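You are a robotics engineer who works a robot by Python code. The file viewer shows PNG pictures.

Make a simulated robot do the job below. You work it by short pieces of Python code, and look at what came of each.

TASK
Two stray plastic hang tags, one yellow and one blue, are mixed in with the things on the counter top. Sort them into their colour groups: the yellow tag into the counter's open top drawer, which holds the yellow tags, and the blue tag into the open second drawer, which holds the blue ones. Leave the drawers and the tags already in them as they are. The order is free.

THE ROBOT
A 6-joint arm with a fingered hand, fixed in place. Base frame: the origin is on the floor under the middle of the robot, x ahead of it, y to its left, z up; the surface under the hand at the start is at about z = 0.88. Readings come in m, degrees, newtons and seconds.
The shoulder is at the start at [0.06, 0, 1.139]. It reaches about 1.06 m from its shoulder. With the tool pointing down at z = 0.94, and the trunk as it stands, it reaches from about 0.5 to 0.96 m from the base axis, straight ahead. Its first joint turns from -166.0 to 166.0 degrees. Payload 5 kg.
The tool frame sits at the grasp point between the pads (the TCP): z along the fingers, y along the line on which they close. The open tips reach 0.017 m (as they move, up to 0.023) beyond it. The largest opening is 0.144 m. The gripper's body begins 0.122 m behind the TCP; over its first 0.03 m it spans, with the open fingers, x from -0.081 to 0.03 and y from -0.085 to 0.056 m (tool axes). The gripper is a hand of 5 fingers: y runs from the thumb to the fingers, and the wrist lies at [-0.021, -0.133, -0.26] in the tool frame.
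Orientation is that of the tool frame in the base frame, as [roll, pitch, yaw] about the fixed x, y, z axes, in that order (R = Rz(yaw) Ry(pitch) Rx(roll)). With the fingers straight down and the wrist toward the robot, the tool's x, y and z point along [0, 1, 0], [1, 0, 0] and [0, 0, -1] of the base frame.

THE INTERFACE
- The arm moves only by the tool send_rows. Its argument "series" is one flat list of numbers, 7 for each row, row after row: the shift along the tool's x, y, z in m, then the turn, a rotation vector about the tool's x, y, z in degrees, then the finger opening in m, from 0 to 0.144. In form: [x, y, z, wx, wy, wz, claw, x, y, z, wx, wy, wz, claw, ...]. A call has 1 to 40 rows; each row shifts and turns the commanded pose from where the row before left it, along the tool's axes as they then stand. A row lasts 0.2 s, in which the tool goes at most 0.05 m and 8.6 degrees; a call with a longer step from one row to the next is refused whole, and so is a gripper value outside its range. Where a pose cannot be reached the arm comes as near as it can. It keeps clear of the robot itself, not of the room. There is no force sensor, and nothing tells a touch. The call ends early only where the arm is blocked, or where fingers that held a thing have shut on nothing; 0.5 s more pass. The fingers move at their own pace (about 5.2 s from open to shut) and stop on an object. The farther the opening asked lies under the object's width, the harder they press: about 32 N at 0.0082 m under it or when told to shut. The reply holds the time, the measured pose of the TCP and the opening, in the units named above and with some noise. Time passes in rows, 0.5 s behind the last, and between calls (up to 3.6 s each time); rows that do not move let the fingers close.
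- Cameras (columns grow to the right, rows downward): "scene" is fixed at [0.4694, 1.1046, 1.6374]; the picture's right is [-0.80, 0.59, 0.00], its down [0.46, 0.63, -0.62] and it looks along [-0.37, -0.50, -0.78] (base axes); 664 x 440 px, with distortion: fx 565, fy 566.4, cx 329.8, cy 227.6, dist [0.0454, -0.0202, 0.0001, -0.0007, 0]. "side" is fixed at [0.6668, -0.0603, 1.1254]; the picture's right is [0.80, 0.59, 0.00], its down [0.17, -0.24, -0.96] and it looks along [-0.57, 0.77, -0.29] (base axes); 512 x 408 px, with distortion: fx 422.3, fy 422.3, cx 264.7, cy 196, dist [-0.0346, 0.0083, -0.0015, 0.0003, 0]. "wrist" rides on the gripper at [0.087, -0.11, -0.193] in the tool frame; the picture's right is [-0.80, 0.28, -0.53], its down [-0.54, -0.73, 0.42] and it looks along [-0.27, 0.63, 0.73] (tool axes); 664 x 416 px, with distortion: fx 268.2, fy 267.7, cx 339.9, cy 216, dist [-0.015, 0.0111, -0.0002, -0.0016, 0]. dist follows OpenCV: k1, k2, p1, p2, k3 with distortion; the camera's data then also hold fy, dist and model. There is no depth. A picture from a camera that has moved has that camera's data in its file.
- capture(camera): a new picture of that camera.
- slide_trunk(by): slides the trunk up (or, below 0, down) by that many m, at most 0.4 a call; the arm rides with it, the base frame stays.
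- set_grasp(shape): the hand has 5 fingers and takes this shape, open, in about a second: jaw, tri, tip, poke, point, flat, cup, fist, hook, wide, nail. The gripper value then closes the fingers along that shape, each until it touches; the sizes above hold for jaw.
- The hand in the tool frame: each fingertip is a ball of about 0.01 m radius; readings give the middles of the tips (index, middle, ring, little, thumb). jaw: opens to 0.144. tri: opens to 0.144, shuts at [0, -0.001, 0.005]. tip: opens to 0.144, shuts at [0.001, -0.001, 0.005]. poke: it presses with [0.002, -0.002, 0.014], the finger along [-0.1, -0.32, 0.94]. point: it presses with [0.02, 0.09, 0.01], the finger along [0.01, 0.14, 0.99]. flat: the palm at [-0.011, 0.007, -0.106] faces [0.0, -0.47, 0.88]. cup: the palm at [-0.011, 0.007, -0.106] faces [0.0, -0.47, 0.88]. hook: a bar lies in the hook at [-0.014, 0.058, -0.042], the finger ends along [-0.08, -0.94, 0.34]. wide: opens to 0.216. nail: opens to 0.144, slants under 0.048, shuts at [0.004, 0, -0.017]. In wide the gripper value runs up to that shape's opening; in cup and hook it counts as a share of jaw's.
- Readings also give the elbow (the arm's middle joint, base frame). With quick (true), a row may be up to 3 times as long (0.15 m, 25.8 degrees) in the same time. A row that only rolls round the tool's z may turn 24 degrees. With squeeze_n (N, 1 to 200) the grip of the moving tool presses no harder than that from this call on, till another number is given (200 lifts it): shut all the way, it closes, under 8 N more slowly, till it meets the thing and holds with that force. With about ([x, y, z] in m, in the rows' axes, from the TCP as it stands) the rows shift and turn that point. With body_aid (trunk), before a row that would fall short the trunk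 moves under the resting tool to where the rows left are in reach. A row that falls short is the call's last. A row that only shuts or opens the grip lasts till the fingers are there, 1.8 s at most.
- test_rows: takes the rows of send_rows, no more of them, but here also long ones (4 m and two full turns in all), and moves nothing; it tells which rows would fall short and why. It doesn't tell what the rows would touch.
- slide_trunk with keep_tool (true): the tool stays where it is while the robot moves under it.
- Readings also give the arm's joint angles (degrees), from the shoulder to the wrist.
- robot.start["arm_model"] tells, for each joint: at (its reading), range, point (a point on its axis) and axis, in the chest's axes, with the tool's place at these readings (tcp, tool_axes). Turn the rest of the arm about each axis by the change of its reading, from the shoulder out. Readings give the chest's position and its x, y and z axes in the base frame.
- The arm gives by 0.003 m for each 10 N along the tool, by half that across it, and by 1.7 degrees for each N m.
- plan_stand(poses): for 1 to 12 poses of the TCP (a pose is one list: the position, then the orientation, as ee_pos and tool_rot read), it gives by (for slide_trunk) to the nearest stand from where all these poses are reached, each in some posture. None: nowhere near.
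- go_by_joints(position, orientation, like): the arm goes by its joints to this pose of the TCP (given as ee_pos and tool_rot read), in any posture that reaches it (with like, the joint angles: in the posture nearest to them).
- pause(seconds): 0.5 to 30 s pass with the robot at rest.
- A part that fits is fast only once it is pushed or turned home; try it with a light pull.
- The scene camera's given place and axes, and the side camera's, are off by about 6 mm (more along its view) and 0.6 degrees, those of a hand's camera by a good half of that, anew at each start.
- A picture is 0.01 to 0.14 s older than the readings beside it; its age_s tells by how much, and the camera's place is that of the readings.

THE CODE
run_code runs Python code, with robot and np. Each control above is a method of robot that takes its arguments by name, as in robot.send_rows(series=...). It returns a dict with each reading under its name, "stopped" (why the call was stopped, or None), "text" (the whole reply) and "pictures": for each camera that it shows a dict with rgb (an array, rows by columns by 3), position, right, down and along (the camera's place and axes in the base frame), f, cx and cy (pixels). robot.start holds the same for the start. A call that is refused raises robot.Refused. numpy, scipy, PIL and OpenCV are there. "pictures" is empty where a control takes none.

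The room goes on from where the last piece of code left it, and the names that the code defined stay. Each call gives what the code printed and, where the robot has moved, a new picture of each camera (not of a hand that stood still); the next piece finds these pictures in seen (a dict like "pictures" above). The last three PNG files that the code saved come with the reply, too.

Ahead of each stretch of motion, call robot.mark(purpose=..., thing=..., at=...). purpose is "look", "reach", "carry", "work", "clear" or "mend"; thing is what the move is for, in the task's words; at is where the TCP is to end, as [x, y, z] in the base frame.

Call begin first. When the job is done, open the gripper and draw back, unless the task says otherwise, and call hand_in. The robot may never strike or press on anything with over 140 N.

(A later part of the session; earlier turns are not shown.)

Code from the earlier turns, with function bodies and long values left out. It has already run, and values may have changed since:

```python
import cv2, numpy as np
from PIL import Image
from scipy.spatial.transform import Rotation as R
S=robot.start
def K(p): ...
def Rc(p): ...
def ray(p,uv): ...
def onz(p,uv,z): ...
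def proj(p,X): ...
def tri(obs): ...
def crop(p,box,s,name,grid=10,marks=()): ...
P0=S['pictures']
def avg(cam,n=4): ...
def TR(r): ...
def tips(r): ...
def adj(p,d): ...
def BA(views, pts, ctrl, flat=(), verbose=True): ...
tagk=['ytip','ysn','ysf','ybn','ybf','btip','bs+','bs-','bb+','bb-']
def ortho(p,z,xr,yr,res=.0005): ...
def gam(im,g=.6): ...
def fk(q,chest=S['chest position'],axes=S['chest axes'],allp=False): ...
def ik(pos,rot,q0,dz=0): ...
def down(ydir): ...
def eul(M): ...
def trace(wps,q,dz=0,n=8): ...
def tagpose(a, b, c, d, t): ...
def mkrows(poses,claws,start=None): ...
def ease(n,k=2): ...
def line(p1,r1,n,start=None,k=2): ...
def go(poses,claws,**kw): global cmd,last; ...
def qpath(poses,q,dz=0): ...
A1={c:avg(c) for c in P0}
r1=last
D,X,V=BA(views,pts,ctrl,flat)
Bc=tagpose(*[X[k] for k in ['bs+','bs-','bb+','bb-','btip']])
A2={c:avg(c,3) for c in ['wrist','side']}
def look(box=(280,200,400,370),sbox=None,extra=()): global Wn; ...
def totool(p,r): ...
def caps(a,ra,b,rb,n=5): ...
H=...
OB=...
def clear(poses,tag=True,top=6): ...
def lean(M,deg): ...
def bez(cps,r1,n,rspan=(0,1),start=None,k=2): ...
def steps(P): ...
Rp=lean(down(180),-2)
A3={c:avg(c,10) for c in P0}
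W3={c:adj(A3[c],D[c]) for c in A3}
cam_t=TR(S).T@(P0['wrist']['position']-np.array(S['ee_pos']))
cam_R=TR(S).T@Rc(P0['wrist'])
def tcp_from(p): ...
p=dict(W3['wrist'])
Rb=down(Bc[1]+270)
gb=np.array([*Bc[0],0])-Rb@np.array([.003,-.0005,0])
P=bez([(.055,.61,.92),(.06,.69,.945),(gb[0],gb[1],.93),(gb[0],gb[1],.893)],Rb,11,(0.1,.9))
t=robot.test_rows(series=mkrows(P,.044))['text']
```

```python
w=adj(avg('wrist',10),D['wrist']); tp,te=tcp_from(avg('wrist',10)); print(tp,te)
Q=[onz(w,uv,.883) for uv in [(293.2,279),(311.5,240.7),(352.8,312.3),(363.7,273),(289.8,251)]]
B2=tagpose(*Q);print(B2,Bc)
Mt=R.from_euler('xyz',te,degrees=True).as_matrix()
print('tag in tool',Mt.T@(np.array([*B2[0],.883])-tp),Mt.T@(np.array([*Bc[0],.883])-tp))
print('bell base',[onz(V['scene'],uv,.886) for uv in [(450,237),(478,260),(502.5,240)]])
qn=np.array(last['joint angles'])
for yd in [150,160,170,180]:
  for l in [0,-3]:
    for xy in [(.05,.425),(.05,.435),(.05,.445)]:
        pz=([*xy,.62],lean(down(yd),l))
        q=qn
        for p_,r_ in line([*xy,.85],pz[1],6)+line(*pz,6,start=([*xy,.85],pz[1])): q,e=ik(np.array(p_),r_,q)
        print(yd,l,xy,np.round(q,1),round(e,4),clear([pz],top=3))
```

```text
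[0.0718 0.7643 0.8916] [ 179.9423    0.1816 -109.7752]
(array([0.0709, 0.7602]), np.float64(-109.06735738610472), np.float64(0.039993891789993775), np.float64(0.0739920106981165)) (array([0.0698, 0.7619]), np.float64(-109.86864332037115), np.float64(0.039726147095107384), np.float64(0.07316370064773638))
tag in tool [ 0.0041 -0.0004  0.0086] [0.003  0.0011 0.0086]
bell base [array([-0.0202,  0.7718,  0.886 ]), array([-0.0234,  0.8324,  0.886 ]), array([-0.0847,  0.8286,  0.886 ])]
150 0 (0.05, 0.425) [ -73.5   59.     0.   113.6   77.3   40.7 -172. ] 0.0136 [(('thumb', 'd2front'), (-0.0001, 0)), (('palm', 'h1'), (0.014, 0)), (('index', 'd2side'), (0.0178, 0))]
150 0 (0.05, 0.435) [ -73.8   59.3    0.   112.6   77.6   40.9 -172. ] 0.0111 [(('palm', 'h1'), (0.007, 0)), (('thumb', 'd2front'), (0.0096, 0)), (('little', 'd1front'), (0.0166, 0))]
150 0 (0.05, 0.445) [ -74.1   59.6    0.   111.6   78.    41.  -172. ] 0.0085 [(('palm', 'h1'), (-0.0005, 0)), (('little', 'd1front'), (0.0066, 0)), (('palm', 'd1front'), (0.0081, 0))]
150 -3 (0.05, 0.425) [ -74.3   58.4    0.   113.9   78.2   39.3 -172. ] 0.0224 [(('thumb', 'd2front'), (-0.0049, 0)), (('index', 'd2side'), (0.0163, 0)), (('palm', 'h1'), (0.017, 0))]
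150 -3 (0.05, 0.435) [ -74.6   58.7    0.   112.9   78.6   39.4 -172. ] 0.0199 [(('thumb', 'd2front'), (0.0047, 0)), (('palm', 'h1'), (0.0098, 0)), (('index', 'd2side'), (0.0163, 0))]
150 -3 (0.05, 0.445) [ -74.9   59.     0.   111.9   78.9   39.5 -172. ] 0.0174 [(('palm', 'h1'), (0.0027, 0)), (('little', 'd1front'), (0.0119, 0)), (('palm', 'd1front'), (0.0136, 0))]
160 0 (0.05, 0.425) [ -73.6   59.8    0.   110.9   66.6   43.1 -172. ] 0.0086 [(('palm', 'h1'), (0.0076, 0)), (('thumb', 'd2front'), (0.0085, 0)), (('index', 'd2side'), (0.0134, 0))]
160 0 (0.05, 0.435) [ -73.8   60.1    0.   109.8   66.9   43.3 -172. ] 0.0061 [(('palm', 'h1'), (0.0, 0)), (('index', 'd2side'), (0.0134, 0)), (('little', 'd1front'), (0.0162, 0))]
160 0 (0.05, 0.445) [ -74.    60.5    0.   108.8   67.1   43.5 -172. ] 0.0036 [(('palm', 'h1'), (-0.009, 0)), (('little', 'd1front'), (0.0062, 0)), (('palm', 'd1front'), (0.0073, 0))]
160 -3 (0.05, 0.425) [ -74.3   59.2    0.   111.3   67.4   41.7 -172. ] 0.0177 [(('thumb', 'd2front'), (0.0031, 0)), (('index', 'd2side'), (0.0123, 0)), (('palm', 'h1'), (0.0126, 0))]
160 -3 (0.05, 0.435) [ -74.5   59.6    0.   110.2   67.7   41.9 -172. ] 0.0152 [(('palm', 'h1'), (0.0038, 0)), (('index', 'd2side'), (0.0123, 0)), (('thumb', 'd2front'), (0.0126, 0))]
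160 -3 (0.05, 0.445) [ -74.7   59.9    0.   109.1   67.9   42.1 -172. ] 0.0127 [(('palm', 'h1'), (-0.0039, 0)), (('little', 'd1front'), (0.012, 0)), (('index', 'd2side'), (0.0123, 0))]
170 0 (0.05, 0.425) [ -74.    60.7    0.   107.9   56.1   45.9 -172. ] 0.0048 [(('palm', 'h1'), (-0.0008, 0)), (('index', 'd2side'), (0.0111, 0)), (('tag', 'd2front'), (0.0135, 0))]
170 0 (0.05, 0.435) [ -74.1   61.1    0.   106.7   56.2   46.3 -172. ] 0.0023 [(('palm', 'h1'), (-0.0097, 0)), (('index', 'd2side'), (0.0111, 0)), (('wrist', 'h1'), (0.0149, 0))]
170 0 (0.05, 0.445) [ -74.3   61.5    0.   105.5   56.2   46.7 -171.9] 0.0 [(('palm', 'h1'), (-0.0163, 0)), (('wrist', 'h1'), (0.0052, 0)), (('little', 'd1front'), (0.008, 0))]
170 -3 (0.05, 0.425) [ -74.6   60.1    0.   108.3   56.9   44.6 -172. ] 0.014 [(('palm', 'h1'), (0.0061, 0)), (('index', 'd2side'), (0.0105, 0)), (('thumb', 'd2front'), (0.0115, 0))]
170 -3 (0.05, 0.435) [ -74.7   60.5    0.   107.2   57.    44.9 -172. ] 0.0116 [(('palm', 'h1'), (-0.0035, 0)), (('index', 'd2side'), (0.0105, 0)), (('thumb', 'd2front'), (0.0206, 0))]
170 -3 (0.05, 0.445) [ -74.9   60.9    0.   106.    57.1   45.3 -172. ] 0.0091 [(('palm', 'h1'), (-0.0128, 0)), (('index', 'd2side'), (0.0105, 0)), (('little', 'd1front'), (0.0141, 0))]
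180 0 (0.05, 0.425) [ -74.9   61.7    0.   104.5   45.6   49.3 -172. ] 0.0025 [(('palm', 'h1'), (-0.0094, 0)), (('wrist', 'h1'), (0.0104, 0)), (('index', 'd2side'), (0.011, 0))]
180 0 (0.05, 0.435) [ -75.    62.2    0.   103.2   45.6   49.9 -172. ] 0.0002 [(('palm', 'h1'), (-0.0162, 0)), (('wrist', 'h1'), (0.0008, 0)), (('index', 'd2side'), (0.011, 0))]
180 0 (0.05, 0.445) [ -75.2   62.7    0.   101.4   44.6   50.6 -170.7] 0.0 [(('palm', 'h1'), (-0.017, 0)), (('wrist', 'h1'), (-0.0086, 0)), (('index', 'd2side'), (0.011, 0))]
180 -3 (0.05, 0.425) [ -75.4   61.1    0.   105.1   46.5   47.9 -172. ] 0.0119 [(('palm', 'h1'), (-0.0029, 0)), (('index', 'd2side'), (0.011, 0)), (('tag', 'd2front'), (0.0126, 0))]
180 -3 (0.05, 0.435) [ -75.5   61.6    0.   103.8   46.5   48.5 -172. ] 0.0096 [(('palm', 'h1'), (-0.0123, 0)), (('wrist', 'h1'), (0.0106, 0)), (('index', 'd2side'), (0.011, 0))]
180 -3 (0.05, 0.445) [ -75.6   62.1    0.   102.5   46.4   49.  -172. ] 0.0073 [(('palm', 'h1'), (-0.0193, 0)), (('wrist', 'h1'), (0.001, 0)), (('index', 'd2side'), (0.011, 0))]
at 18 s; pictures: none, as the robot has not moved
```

```python
OB['bt1']=((.088,.427,.62),(.345,.473,.6275));OB['bt2']=((-.003,.486,.62),(.345,.535,.6275))
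res=[]
for yd in range(80,191,10):
  for l in [-3,0]:
    best=None
    for x in np.arange(.02,.075,.005):
      for y in np.arange(.405,.47,.004):
        c=clear([([x,y,.621],lean(down(yd),l))],top=3)
        if best is None or c[0][1][0]>best[0]: best=(c[0][1][0],x,y,c)
    out=[]
    for dz in [0,-.06,-.12]:
        q=qn;xy=best[1:3];Rr=lean(down(yd),l)
        for p_,r_ in line([*xy,.88],Rr,6)+line([*xy,.62],Rr,6,start=([*xy,.88],Rr)): q,e=ik(np.array(p_),r_,q,dz)
        out.append((np.round(q[4:]).tolist(),round(float(e),3)))
    print(yd,l,np.round(best[:3],3),[(a,b[0]) for a,b in best[3]],out)
for dz in [0,-.06,-.09,-.12,-.15]: print(dz,ik(np.array([.071,.764,.87]),Rb,qn,dz),ik(np.array([.071,.764,.91]),Rb,qn,dz))
```

```text
80 -3 [-0.     0.02   0.449] [(('thumb', 'd2front'), -0.0003), (('index', 'bt2'), -0.0002), (('tag', 'bt2'), 0.0119)] [([34.0, -49.0, 11.0], 0.0), ([-164.0, 42.0, 162.0], 0.004), ([-161.0, 36.0, 161.0], 0.0)]
80 0 [-0.     0.02   0.453] [(('index', 'bt2'), -0.0005), (('thumb', 'd2front'), 0.003), (('tag', 'bt2'), 0.0081)] [([29.0, -49.0, 15.0], 0.0), ([-164.0, 41.0, 164.0], 0.012), ([-164.0, 35.0, 164.0], 0.005)]
90 -3 [-0.001  0.02   0.453] [(('index', 'bt2'), -0.0007), (('thumb', 'd2front'), 0.002), (('tag', 'bt2'), 0.0128)] [([154.0, 33.0, -172.0], 0.047), ([-164.0, 38.0, 155.0], 0.021), ([-164.0, 32.0, 156.0], 0.014)]
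90 0 [-0.     0.02   0.453] [(('index', 'bt2'), -0.0005), (('thumb', 'd2front'), 0.002), (('tag', 'bt2'), 0.0126)] [([152.0, 35.0, -172.0], 0.039), ([-164.0, 36.0, 157.0], 0.028), ([13.0, -36.0, 8.0], 0.0)]
100 -3 [-0.001  0.02   0.453] [(('index', 'bt2'), -0.0007), (('thumb', 'd2front'), 0.0015), (('tag', 'bt2'), 0.0079)] [([142.0, 32.0, -172.0], 0.044), ([144.0, 29.0, -172.0], 0.036), ([4.0, -35.0, 5.0], 0.0)]
100 0 [-0.     0.02   0.453] [(('index', 'bt2'), -0.0005), (('thumb', 'd2front'), 0.0024), (('tag', 'bt2'), 0.0074)] [([140.0, 34.0, -172.0], 0.036), ([142.0, 32.0, -172.0], 0.028), ([145.0, 29.0, -172.0], 0.018)]
110 -3 [-0.     0.02   0.453] [(('index', 'bt2'), -0.0004), (('thumb', 'd2front'), 0.0029), (('tag', 'bt2'), 0.004)] [([130.0, 32.0, -172.0], 0.039), ([132.0, 30.0, -172.0], 0.03), ([134.0, 28.0, -172.0], 0.019)]
110 0 [0.001 0.02  0.449] [(('thumb', 'd2front'), 0.0006), (('index', 'bt2'), 0.0014), (('tag', 'bt2'), 0.007)] [([128.0, 34.0, -172.0], 0.032), ([130.0, 33.0, -172.0], 0.023), ([132.0, 31.0, -172.0], 0.012)]
120 -3 [0.002 0.02  0.449] [(('thumb', 'd2front'), 0.0017), (('index', 'bt2'), 0.0031), (('tag', 'bt2'), 0.0044)] [([118.0, 33.0, -172.0], 0.035), ([119.0, 32.0, -172.0], 0.026), ([121.0, 31.0, -172.0], 0.014)]
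120 0 [0.003 0.02  0.449] [(('index', 'bt2'), 0.0031), (('tag', 'bt2'), 0.0035), (('thumb', 'd2front'), 0.0045)] [([117.0, 35.0, -172.0], 0.027), ([118.0, 34.0, -172.0], 0.018), ([120.0, 33.0, -172.0], 0.006)]
130 -3 [0.002 0.025 0.449] [(('tag', 'bt2'), 0.0025), (('index', 'd2side'), 0.0052), (('index', 'bt2'), 0.0054)] [([106.0, 35.0, -172.0], 0.029), ([106.0, 34.0, -172.0], 0.02), ([108.0, 34.0, -172.0], 0.007)]
130 0 [0.005 0.025 0.445] [(('tag', 'bt2'), 0.0049), (('thumb', 'd2front'), 0.0056), (('index', 'd2side'), 0.0075)] [([104.0, 37.0, -172.0], 0.022), ([105.0, 36.0, -172.0], 0.013), ([106.0, 36.0, -172.0], 0.0)]
140 -3 [0.004 0.035 0.445] [(('tag', 'bt2'), 0.0044), (('index', 'd2side'), 0.0073), (('thumb', 'd2front'), 0.0077)] [([92.0, 37.0, -172.0], 0.024), ([93.0, 37.0, -172.0], 0.015), ([93.0, 37.0, -172.0], 0.002)]
140 0 [0.007 0.035 0.441] [(('tag', 'bt2'), 0.0073), (('thumb', 'd2front'), 0.0081), (('index', 'd2side'), 0.0092)] [([91.0, 39.0, -172.0], 0.016), ([91.0, 39.0, -172.0], 0.007), ([88.0, 38.0, -168.0], 0.0)]
150 -3 [0.007 0.045 0.437] [(('thumb', 'd2front'), 0.0069), (('tag', 'bt1'), 0.0083), (('thumb', 'bt1'), 0.0085)] [([79.0, 39.0, -172.0], 0.02), ([79.0, 40.0, -172.0], 0.011), ([78.0, 41.0, -171.0], 0.0)]
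150 0 [0.008 0.04  0.433] [(('index', 'd2side'), 0.0078), (('thumb', 'd2front'), 0.0079), (('palm', 'h1'), 0.0081)] [([79.0, 41.0, -172.0], 0.012), ([79.0, 41.0, -172.0], 0.004), ([73.0, 42.0, -165.0], 0.0)]
160 -3 [0.007 0.045 0.429] [(('index', 'd2side'), 0.0073), (('thumb', 'd2front'), 0.0073), (('thumb', 'bt1'), 0.0082)] [([68.0, 42.0, -172.0], 0.017), ([68.0, 42.0, -172.0], 0.009), ([65.0, 44.0, -170.0], 0.0)]
160 0 [0.007 0.045 0.425] [(('palm', 'h1'), 0.0071), (('index', 'd2side'), 0.0084), (('thumb', 'd2front'), 0.0087)] [([67.0, 43.0, -172.0], 0.009), ([67.0, 44.0, -172.0], 0.001), ([60.0, 46.0, -164.0], 0.0)]
170 -3 [0.008 0.05  0.421] [(('thumb', 'bt1'), 0.0075), (('thumb', 'd2front'), 0.0084), (('tag', 'd2front'), 0.0091)] [([57.0, 44.0, -172.0], 0.015), ([56.0, 46.0, -172.0], 0.007), ([53.0, 48.0, -170.0], 0.0)]
170 0 [0.006 0.045 0.417] [(('tag', 'd2front'), 0.0055), (('index', 'd2side'), 0.0061), (('palm', 'h1'), 0.0065)] [([57.0, 45.0, -172.0], 0.007), ([55.0, 47.0, -171.0], 0.0), ([49.0, 50.0, -165.0], 0.0)]
180 -3 [0.005 0.045 0.417] [(('palm', 'h1'), 0.0046), (('tag', 'd2front'), 0.0046), (('index', 'd2side'), 0.006)] [([47.0, 47.0, -172.0], 0.014), ([46.0, 49.0, -172.0], 0.007), ([43.0, 52.0, -171.0], 0.0)]
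180 0 [0.001 0.04  0.413] [(('index', 'd2side'), 0.001), (('tag', 'd2front'), 0.001), (('palm', 'h1'), 0.0014)] [([47.0, 48.0, -172.0], 0.005), ([45.0, 50.0, -171.0], 0.0), ([40.0, 54.0, -166.0], 0.0)]
190 -3 [0.002 0.04  0.413] [(('tag', 'd2front'), 0.0015), (('index', 'd2front'), 0.002), (('palm', 'h1'), 0.0034)] [([38.0, 50.0, -172.0], 0.014), ([37.0, 53.0, -172.0], 0.008), ([34.0, 56.0, -172.0], 0.001)]
190 0 [-0.002  0.04   0.405] [(('tag', 'd2front'), -0.0015), (('index', 'd2front'), -0.0008), (('index', 'd2side'), 0.0032)] [([37.0, 51.0, -172.0], 0.007), ([36.0, 54.0, -172.0], 0.001), ([31.0, 58.0, -169.0], 0.0)]
0 (array([ -79.0486,   71.6265,    0.    ,   35.1486,   14.3615,   84.6858, -117.8689]), np.float64(1.0509937935339607e-13)) (array([ -79.0485,   68.8653,    0.    ,   34.6204,   12.456 ,   87.9679, -116.986 ]), np.float64(5.448937381699901e-15))
-0.06 (array([ -79.0485,   67.8239,    0.    ,   33.7339,   11.3578,   89.9209, -116.5265]), np.float64(3.7404385420078934e-16)) (array([ -79.0485,   66.5788,    0.    ,   30.4379,    8.81  ,   94.6068, -115.6074]), np.float64(4.922246190651876e-16))
-0.09 (array([ -79.0485,   66.7666,    0.    ,   31.4861,    9.4991,   93.3193, -115.8351]), np.float64(1.2590475250140184e-12)) (array([ -79.0484,   66.7501,    0.    ,   25.9535,    6.419 ,   99.1717, -114.9424]), np.float64(2.8378350000702217e-15))
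-0.12 (array([ -79.0484,   66.5397,    0.    ,   27.7287,    7.2849,   97.5023, -115.1604]), np.float64(2.9876118087366152e-12)) (array([ -79.0484,   70.091 ,    0.    ,   15.614 ,    2.529 ,  106.8342, -114.2951]), np.float64(3.5286333979094803e-16))
-0.15 (array([ -79.0484,   68.0522,    0.    ,   20.7784,    4.2738,  103.3709, -114.5172]), np.float64(2.9532896571737763e-16)) (array([ -79.0173,   69.9297,    0.    ,   11.7544,    0.8599,  110.2646, -113.7459]), np.float64(0.003497681747232171))
at 18 s; pictures: none, as the robot has not moved
```

```python
r=robot.slide_trunk(by=-.09,keep_tool=True);last=r;print(r['text'])
wv=avg('wrist',3);print(tcp_from(wv))
look(extra=[X[k] for k in tagk[5:]+['pad-','pad+']])
```

```text
time_s: 20.1
ee_pos: [0.0713, 0.7646, 0.8923]
tool_rot: [180.0, 0.2, -109.7]
opening: 0.0423
shape: nail
fingertips: [[0.0024, 0.0311, -0.0158], [-0.0137, -0.0051, -0.0672], [-0.0354, -0.0099, -0.0778], [-0.0523, -0.0123, -0.0869], [0.0018, -0.0339, -0.0176]]
joint angles: [-78.9, 65.7, 0.0, 30.6, 8.4, 95.4, -115.8]
elbow: [0.1245, 0.332, 1.1632]
trunk travel left (down, up): [-0.458, 0.132]
chest position: [-0.0003, 0.0029, 1.0506]
chest axes: [[1.0, 0.0, 0.0001], [0.0, 1.0, -0.0028], [-0.0001, 0.0028, 1.0]]
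(array([0.0717, 0.7655, 0.8934]), array([ 179.9895,    0.2191, -109.7226]))
at 20 s; pictures: scene, wrist, side, a.png, b.png
```

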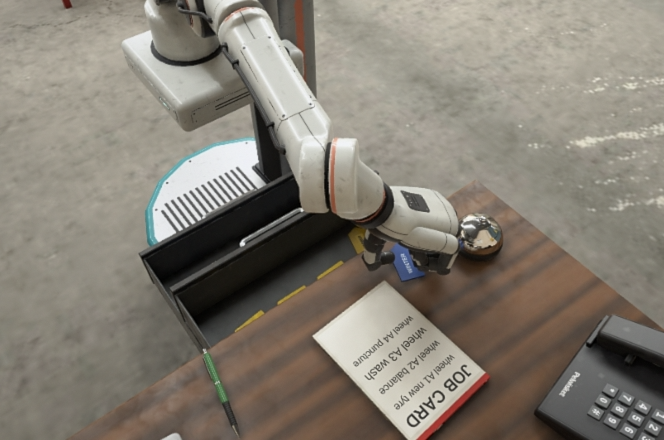

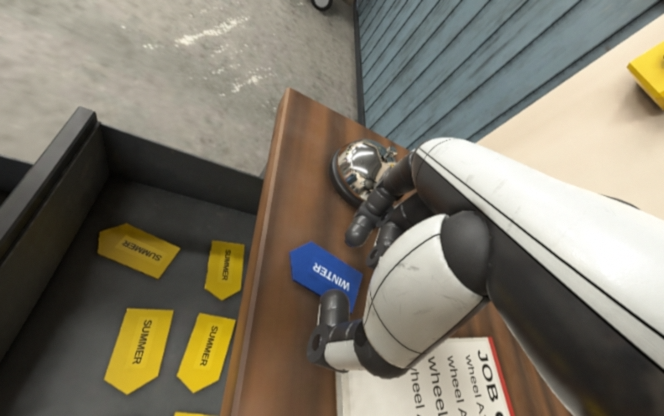

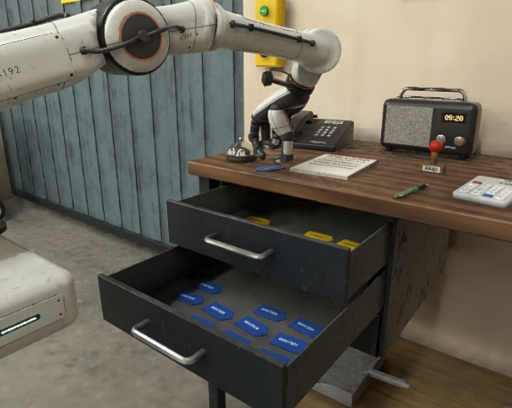

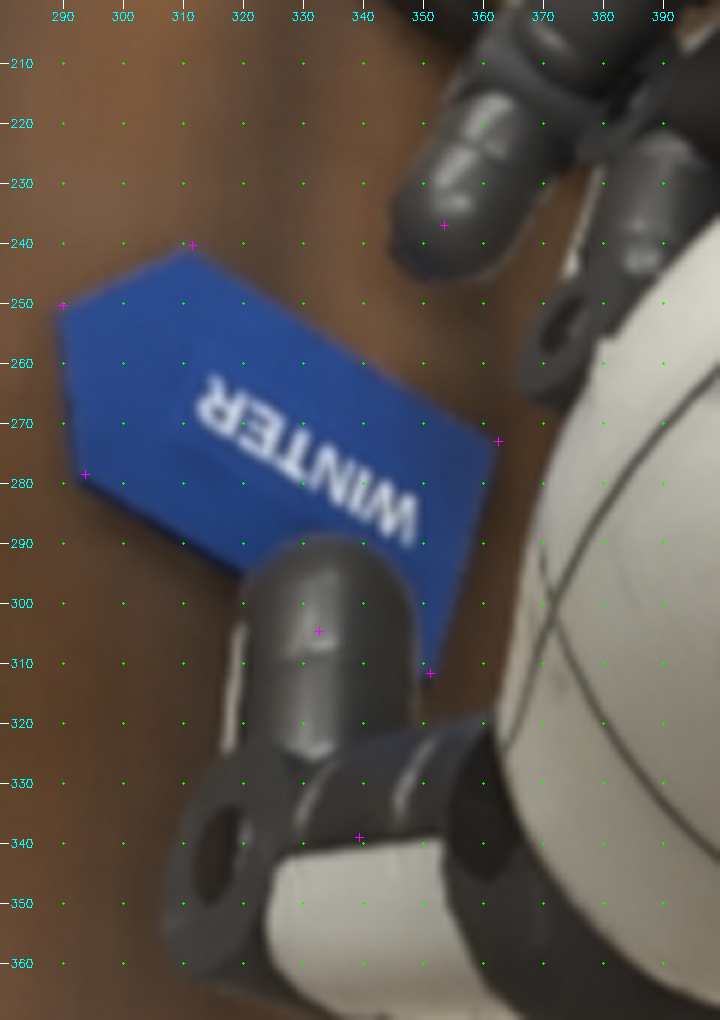

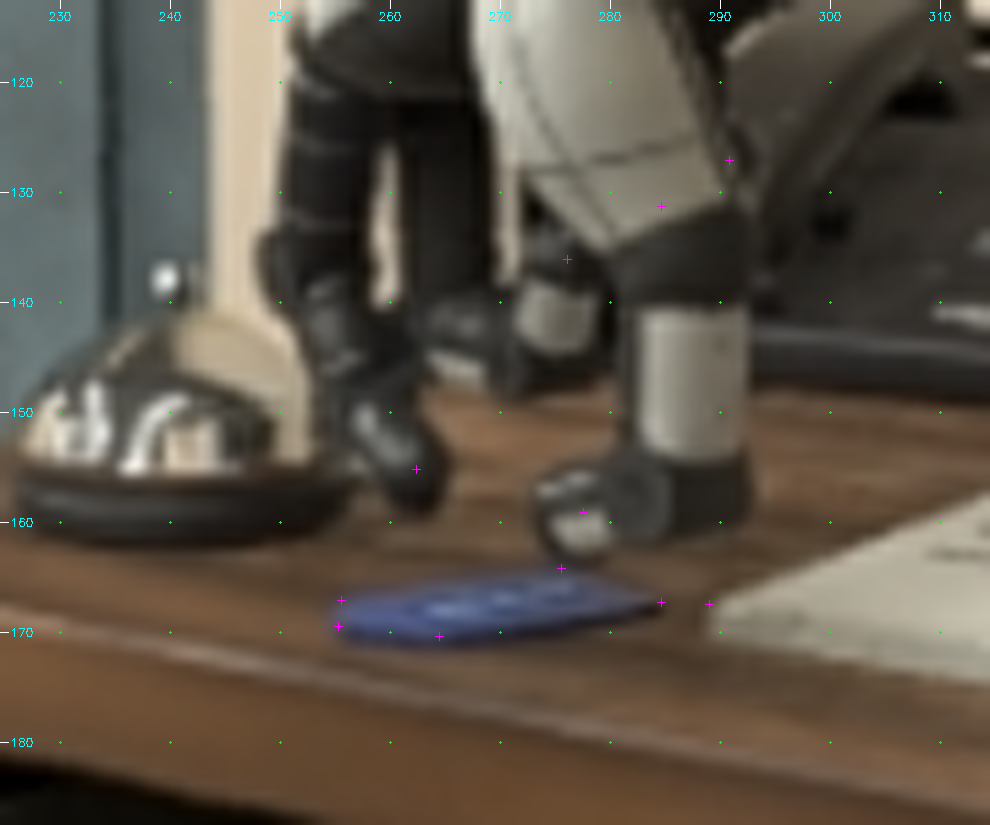

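```python
cmd=[np.array([.0715,.765,.8928]),TR(last)]
sv=adj(avg('side',16),D['side']); rr=dict(last);rr['ee_pos']=cmd[0]
st_=totool(sv,rr)
# picture resampled on the pinch plane
ys=np.arange(.09,-.09,-.00015);zs=np.arange(-.07,.02,.00015)
G=np.array([[.0022,y,z] for z in zs for y in ys]);uv=proj(st_,G).reshape(len(zs),len(ys),2).astype(np.float32)
im=gam(cv2.remap(sv['rgb'],uv[...,0],uv[...,1],cv2.INTER_CUBIC),.55)
for z in [-.02,-.01,0]:
    cv2.line(im,(0,int((z+.07)/.00015)),(im.shape[1],int((z+.07)/.00015)),(0,255,0),1)
for y in np.arange(-.08,.081,.01): cv2.putText(im,'%.2f'%y,(int((.09-y)/.00015)-14,12),0,.4,(0,255,255),1);cv2.line(im,(int((.09-y)/.00015),480),(int((.09-y)/.00015),455),(0,255,0),1)
for t in [last['fingertips'][0],last['fingertips'][4]]: cv2.circle(im,(int((.09-t[1])/.00015),int((t[2]+.07)/.00015)),67,(255,0,255),1)
Image.fromarray(im).save('a.png')
sv2=adj(avg('scene',8),D['scene']);p=dict(sv2);p['rgb']=gam(p['rgb'],.55);crop(p,(350,215,510,300),8,'b.png',marks=proj(sv2,tips(rr)))
```

```text
at 20 s; pictures: a.png, b.png
```

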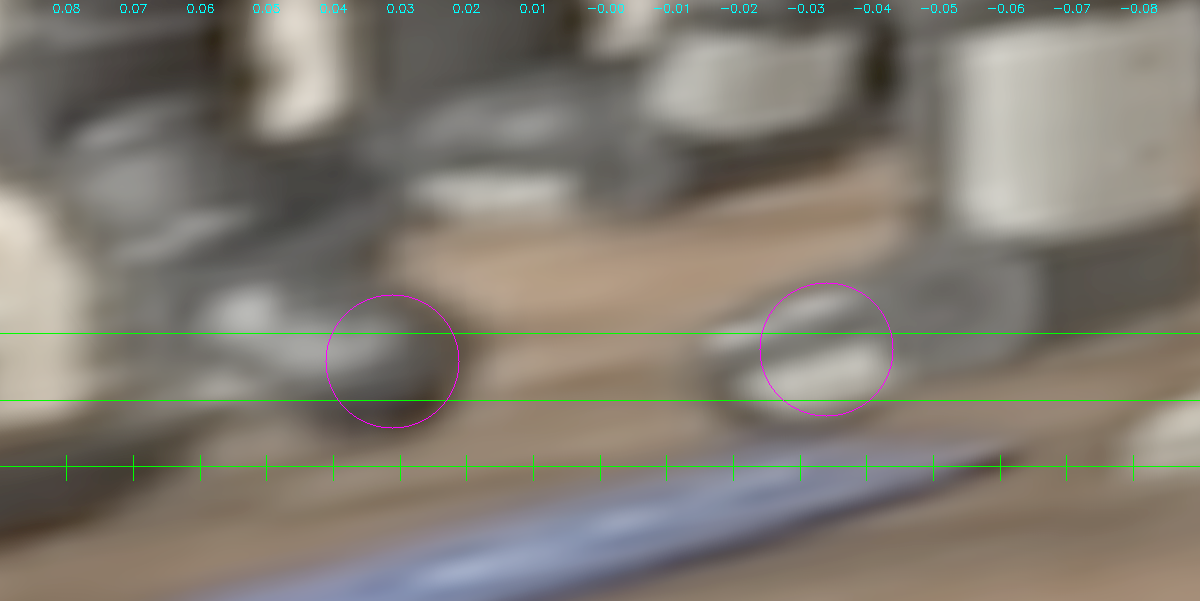

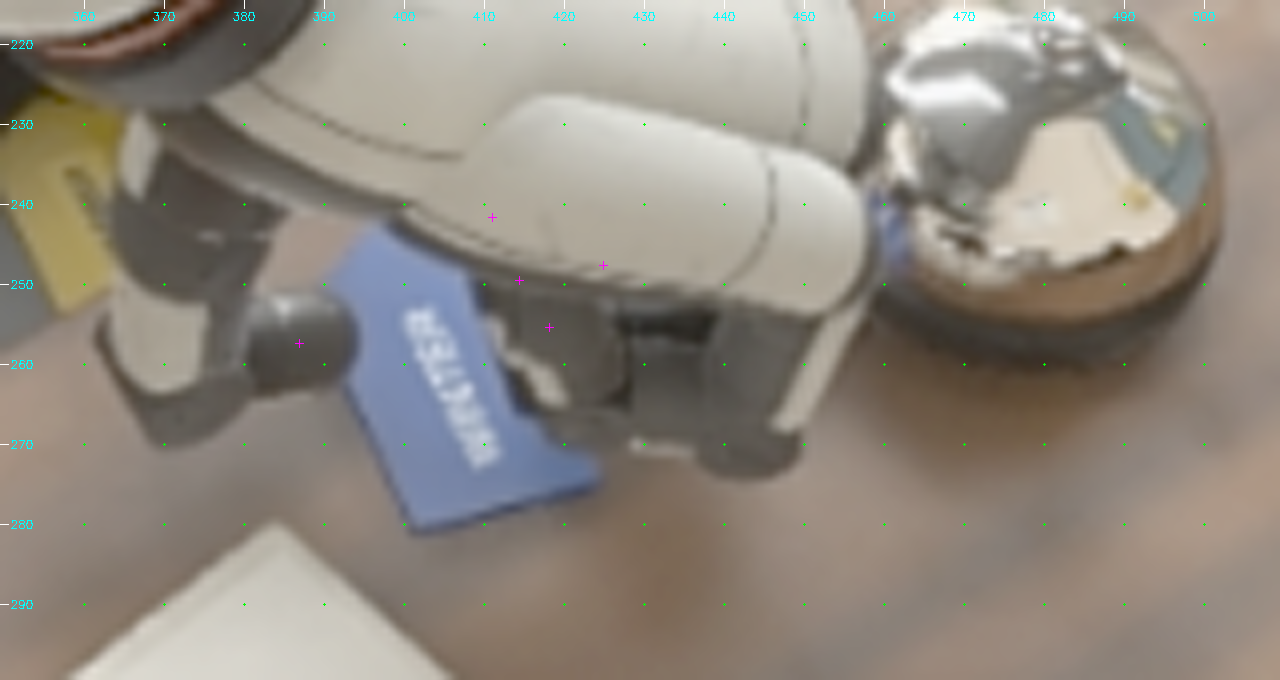

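```python
Rb2=down(160.5)@R.from_rotvec([-.6,0,0],degrees=True).as_matrix()
tgt=cmd[0]+cmd[1]@np.array([.002,.0005,0]);tgt[2]=.872
r=go(line(tgt,Rb2,4,k=1),.044)
print(tcp_from(avg('wrist',2)))
look(extra=[X[k] for k in tagk[5:]+['pad-','pad+']])
```

```text
time_s: 21.1
ee_pos: [0.0699, 0.7637, 0.8739]
tool_rot: [179.3, -0.3, -109.7]
opening: 0.0426
shape: nail
fingertips: [[0.002, 0.0317, -0.0173], [-0.0137, -0.0051, -0.0672], [-0.0354, -0.0099, -0.0778], [-0.0523, -0.0123, -0.0869], [0.0018, -0.0339, -0.0176]]
joint angles: [-78.8, 66.1, 0.0, 32.7, 10.3, 93.3, -116.5]
elbow: [0.1265, 0.332, 1.1608]
joints allow a turn about the tool's z of: [60.0, 0.0]
trunk travel left (down, up): [-0.458, 0.132]
chest position: [-0.0004, 0.0026, 1.0507]
chest axes: [[1.0, 0.0, 0.0002], [0.0, 1.0, -0.0026], [-0.0002, 0.0026, 1.0]]
stopped None | meas-cmd [-0.0005  0.0004  0.0019] [-0.1005  0.2977  0.2034]
(array([0.07  , 0.763 , 0.8748]), array([ 179.2809,   -0.2694, -109.7837]))
at 21 s; pictures: scene, wrist, side, a.png, b.png
```

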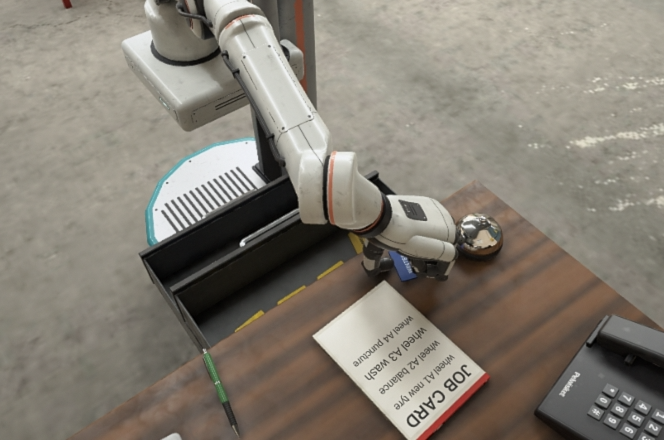

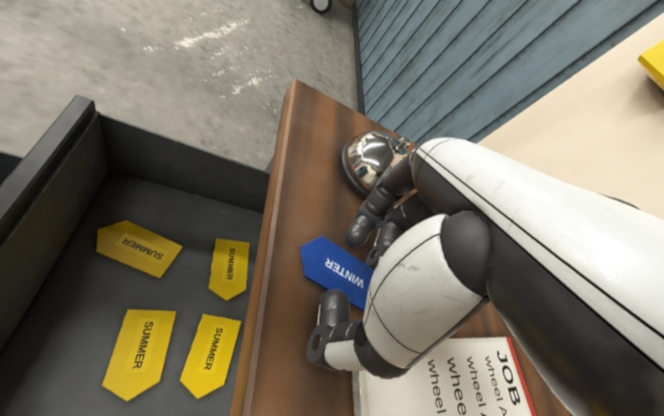

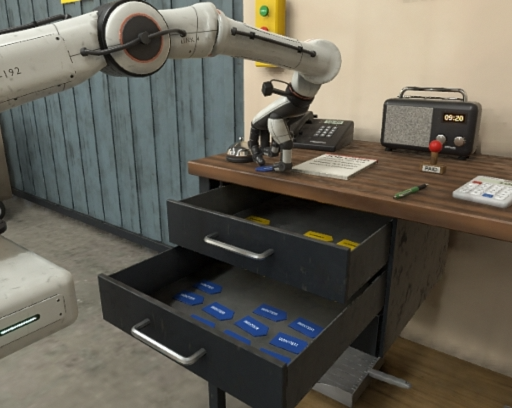

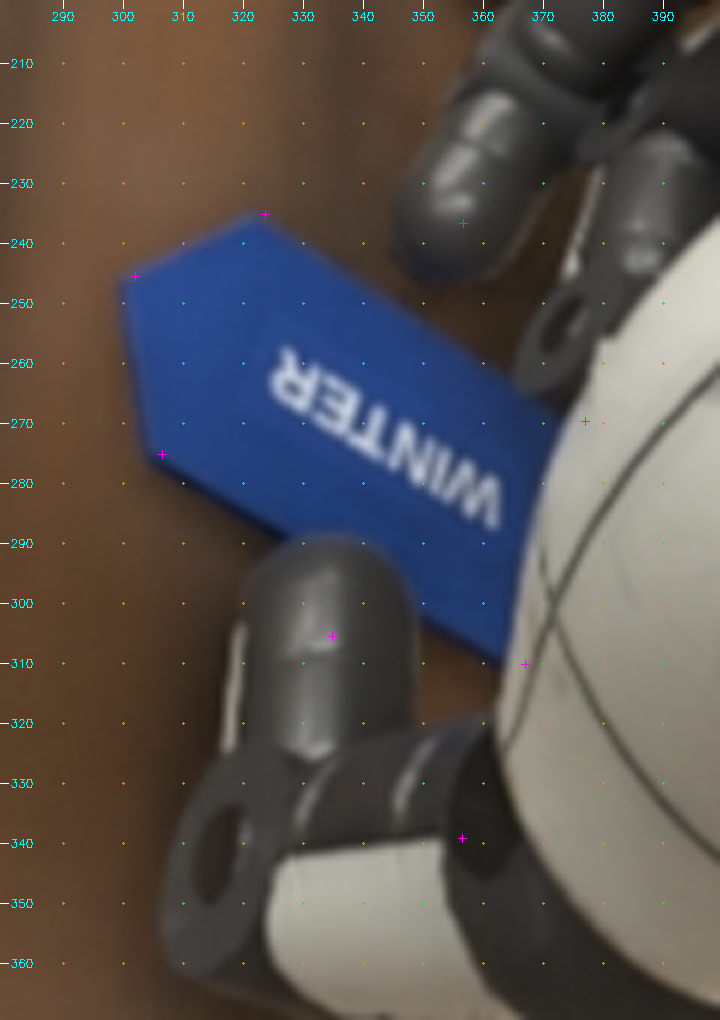

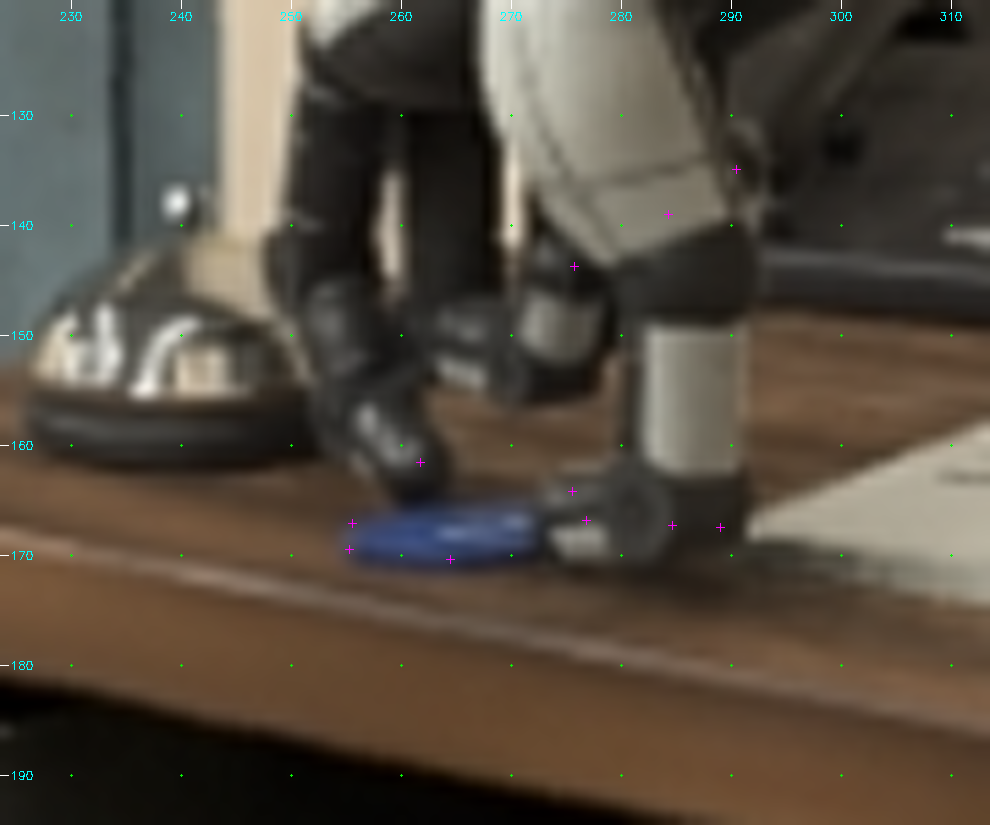

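```python
r=go([(cmd[0]-[0,0,d],cmd[1]) for d in (.0013,.0025,.0025)],0.0,squeeze_n=5)
print(tcp_from(avg('wrist',2)))
look(extra=[X[k] for k in tagk[5:]+['pad-','pad+']])
```

```text
time_s: 22.1
ee_pos: [0.0681, 0.7646, 0.8718]
tool_rot: [179.3, -0.3, -109.7]
opening: 0.0363
shape: nail
fingertips: [[0.0028, 0.0266, -0.0167], [-0.0132, -0.0064, -0.0703], [-0.036, -0.0103, -0.0811], [-0.0515, -0.0131, -0.0901], [0.0027, -0.0282, -0.0195]]
joint angles: [-78.8, 66.3, 0.0, 32.6, 10.5, 93.2, -116.5]
elbow: [0.1262, 0.3323, 1.1569]
joints allow a turn about the tool's z of: [60.0, 0.0]
trunk travel left (down, up): [-0.458, 0.132]
chest position: [-0.0005, 0.0025, 1.0506]
chest axes: [[1.0, 0.0001, 0.0003], [-0.0001, 1.0, -0.0025], [-0.0003, 0.0025, 1.0]]
stopped None | meas-cmd [-0.0023  0.0013  0.0023] [-0.1005  0.2977  0.2034]
(array([0.0684, 0.7645, 0.8745]), array([ 179.1431,   -0.2928, -109.8125]))
at 22 s; pictures: scene, wrist, side, a.png, b.png
```

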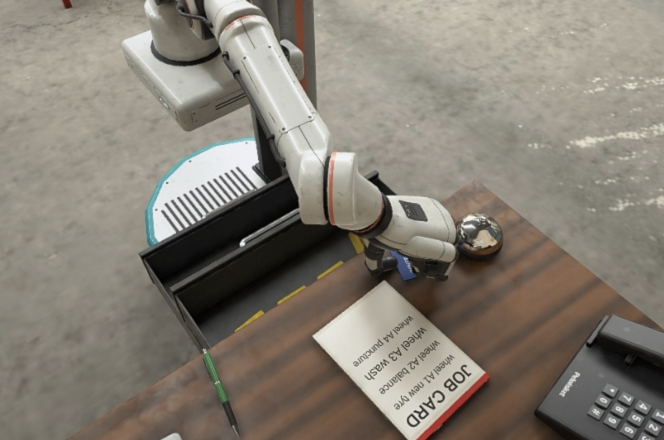

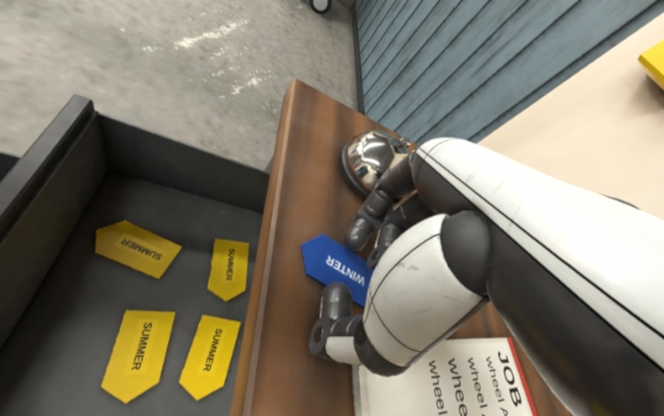

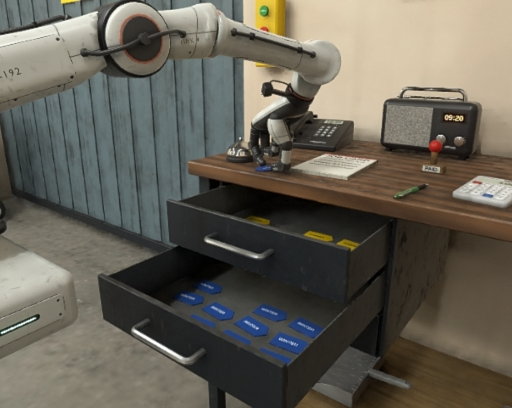

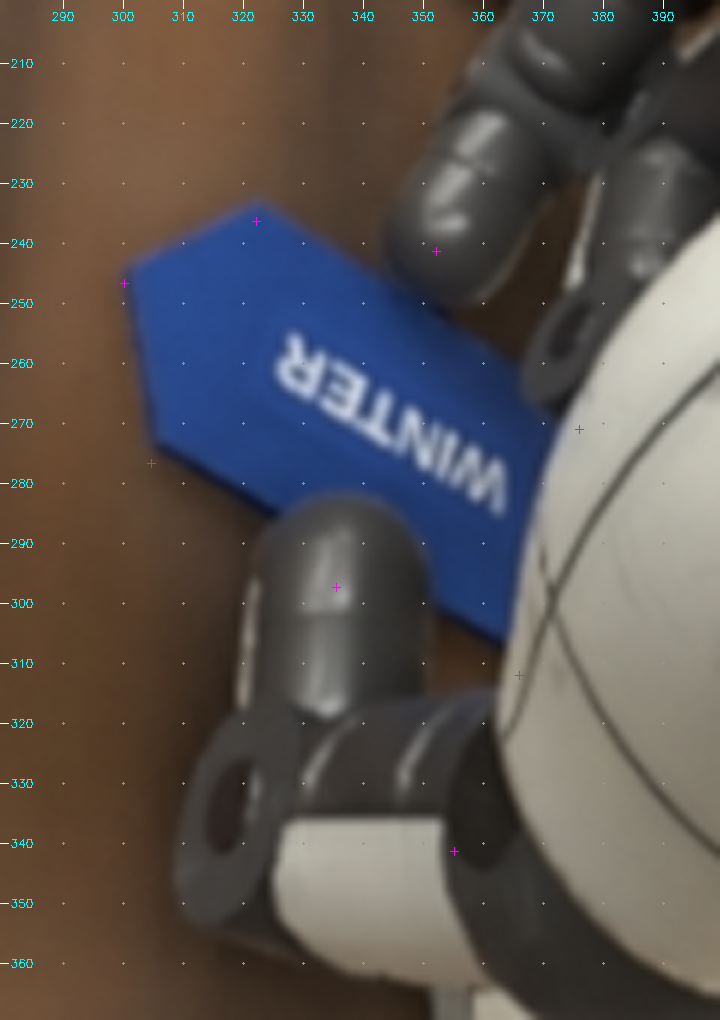

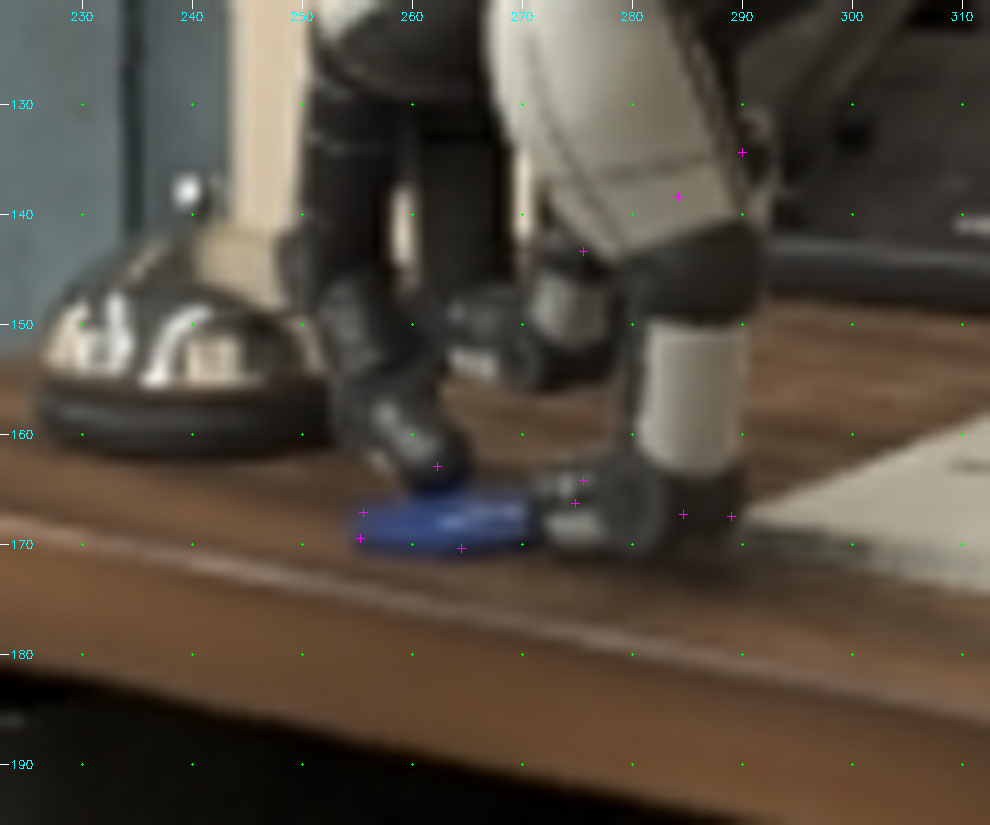

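```python
robot.mark(purpose='carry',thing='blue tag',at=[.045,.427,.62])
r=go([(cmd[0]+[0,0,d],cmd[1]) for d in (0,0,0,.006,.014,.022,.030)],0.0)
print(tcp_from(avg('wrist',2)))
look()
Wlift=Wn
```

```text
time_s: 23.9
ee_pos: [0.0707, 0.7635, 0.9001]
tool_rot: [179.5, -0.2, -109.6]
opening: 0.0331
shape: nail
fingertips: [[0.0031, 0.0276, -0.0161], [-0.0126, -0.0034, -0.0805], [-0.0367, -0.0075, -0.0909], [-0.0522, -0.0087, -0.0986], [0.0032, -0.0277, -0.0184]]
joint angles: [-78.8, 65.5, 0.0, 30.2, 8.5, 96.4, -115.9]
elbow: [0.126, 0.331, 1.1609]
joints allow a turn about the tool's z of: [60.0, 0.0]
trunk travel left (down, up): [-0.458, 0.132]
chest position: [-0.0003, 0.0028, 1.0506]
chest axes: [[1.0, 0.0, 0.0001], [0.0, 1.0, -0.0028], [-0.0001, 0.0028, 1.0]]
stopped None | meas-cmd [0.0003 0.0002 0.0006] [0.0998 0.199  0.1019]
(array([0.0702, 0.763 , 0.8998]), array([ 179.4435,   -0.1677, -109.7608]))
at 24 s; pictures: scene, wrist, side, a.png, b.png
```

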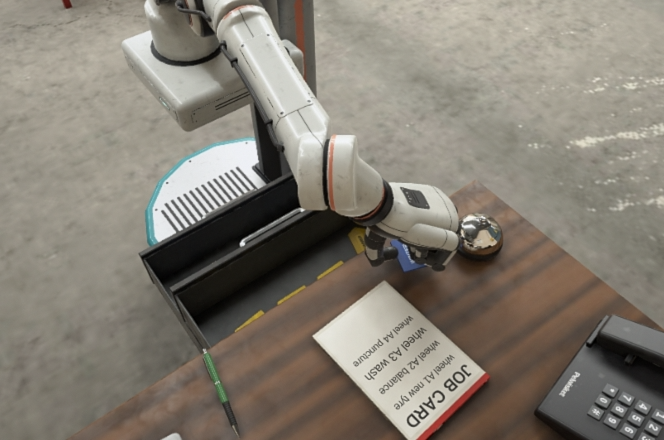

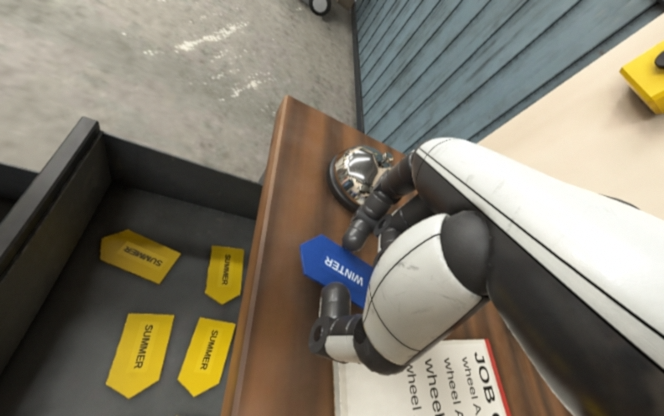

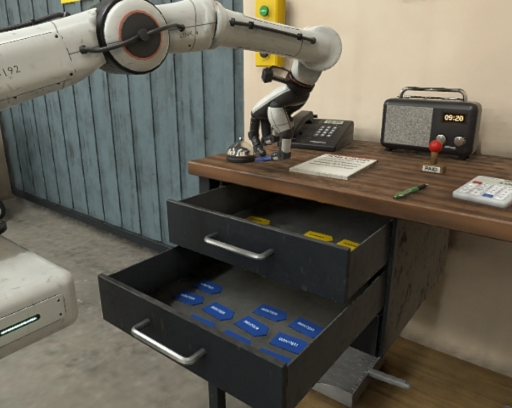

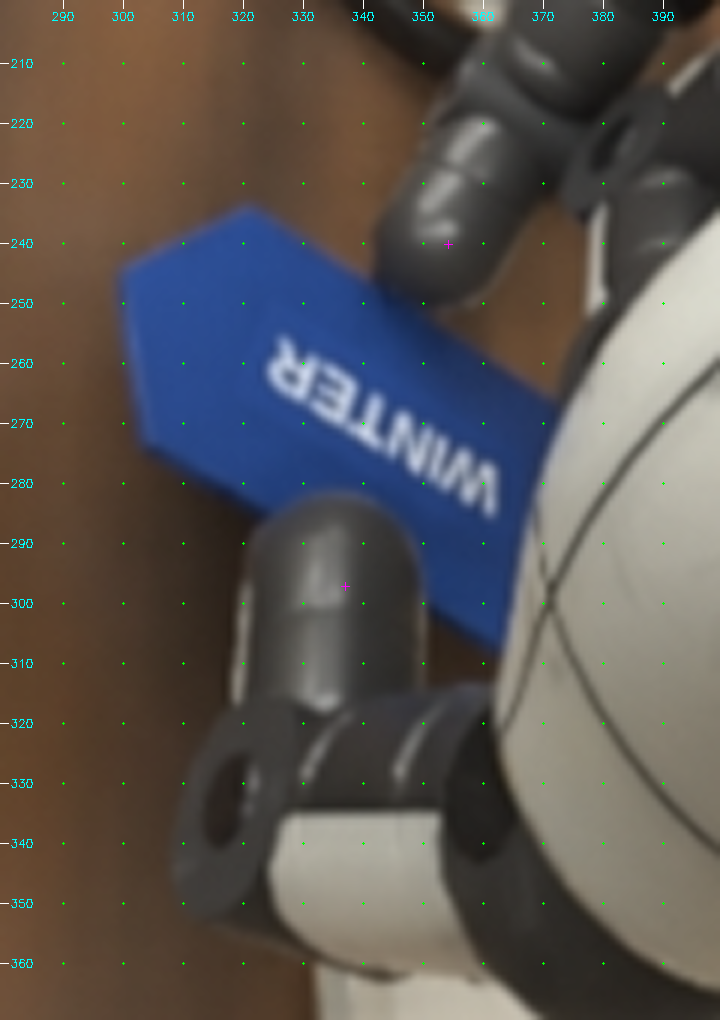

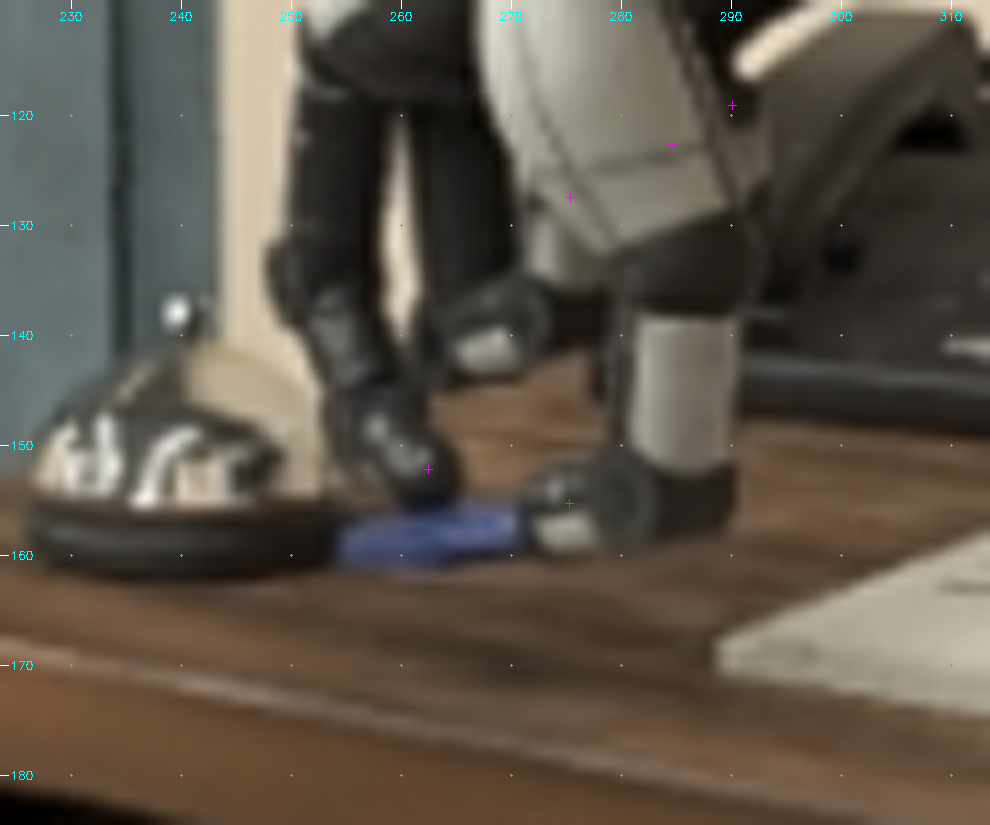

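```python
def overlay(p,pose,box,s,name):
    x0,y0,x1,y1=box;im=cv2.resize(np.ascontiguousarray(gam(p['rgb'],.7)[y0:y1,x0:x1]),None,fx=s,fy=s,interpolation=cv2.INTER_CUBIC)
    m=np.zeros(im.shape[:2],np.uint8)
    for sp in H.values():
        for c in sp:
            Cw=pose[0]+pose[1]@np.array(c[:3]);uv=proj(p,Cw)[0];d=(Cw-p['position'])@p['along']
            cv2.circle(m,(int((uv[0]-x0+.5)*s),int((uv[1]-y0+.5)*s)),int(c[3]*p['f']/d*s),255,-1)
    cs,_=cv2.findContours(m,cv2.RETR_LIST,cv2.CHAIN_APPROX_NONE);cv2.drawContours(im,cs,-1,(255,0,255),1);Image.fromarray(im).save(name)
overlay(Wlift['side'],cmd,(230,50,340,175),7,'a.png');overlay(adj(seen['scene'],D['scene']),cmd,(310,140,480,290),6,'b.png')
overlay(adj(A1['side'],D['side']),(np.array(r1['ee_pos']),TR(r1)),(320,40,440,180),6,'c.png')
# floor height: match the side and wrist top views
for z in [.622,.624,.626,.628,.630]:
    cs=[]
    for p in (V['side'],W3['wrist']):
        im=ortho(p,z,(.08,.17),(.505,.54),.00031).astype(int);m=(im[...,2]-im[...,0]>25)&(im[...,1]<200);yy,xx=np.nonzero(m);cs.append((round(.08+xx.mean()*.00031,4),round(m.sum()*.00031**2/.068+.505,4)))
    print(z,cs)
print('handle',tri([(V['scene'],np.array((300,208.7))),(V['side'],np.array((206,238))),(W3['wrist'],np.array((178,275)))]))
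```

```text
0.622 [(np.float64(0.1179), np.float64(0.5394)), (np.float64(0.1231), np.float64(0.5315))]
0.624 [(np.float64(0.1198), np.float64(0.5366)), (np.float64(0.1233), np.float64(0.5313))]
0.626 [(np.float64(0.1218), np.float64(0.5338)), (np.float64(0.1235), np.float64(0.5311))]
0.628 [(np.float64(0.1236), np.float64(0.531)), (np.float64(0.1238), np.float64(0.5309))]
0.63 [(np.float64(0.1255), np.float64(0.5283)), (np.float64(0.124), np.float64(0.5307))]
handle (array([0.1024, 0.5032, 0.7908]), [array([0.1, 0.5]), array([ 0. , -0.3]), array([-1. , -0.8])])
at 24 s; pictures: a.png, b.png, c.png
```

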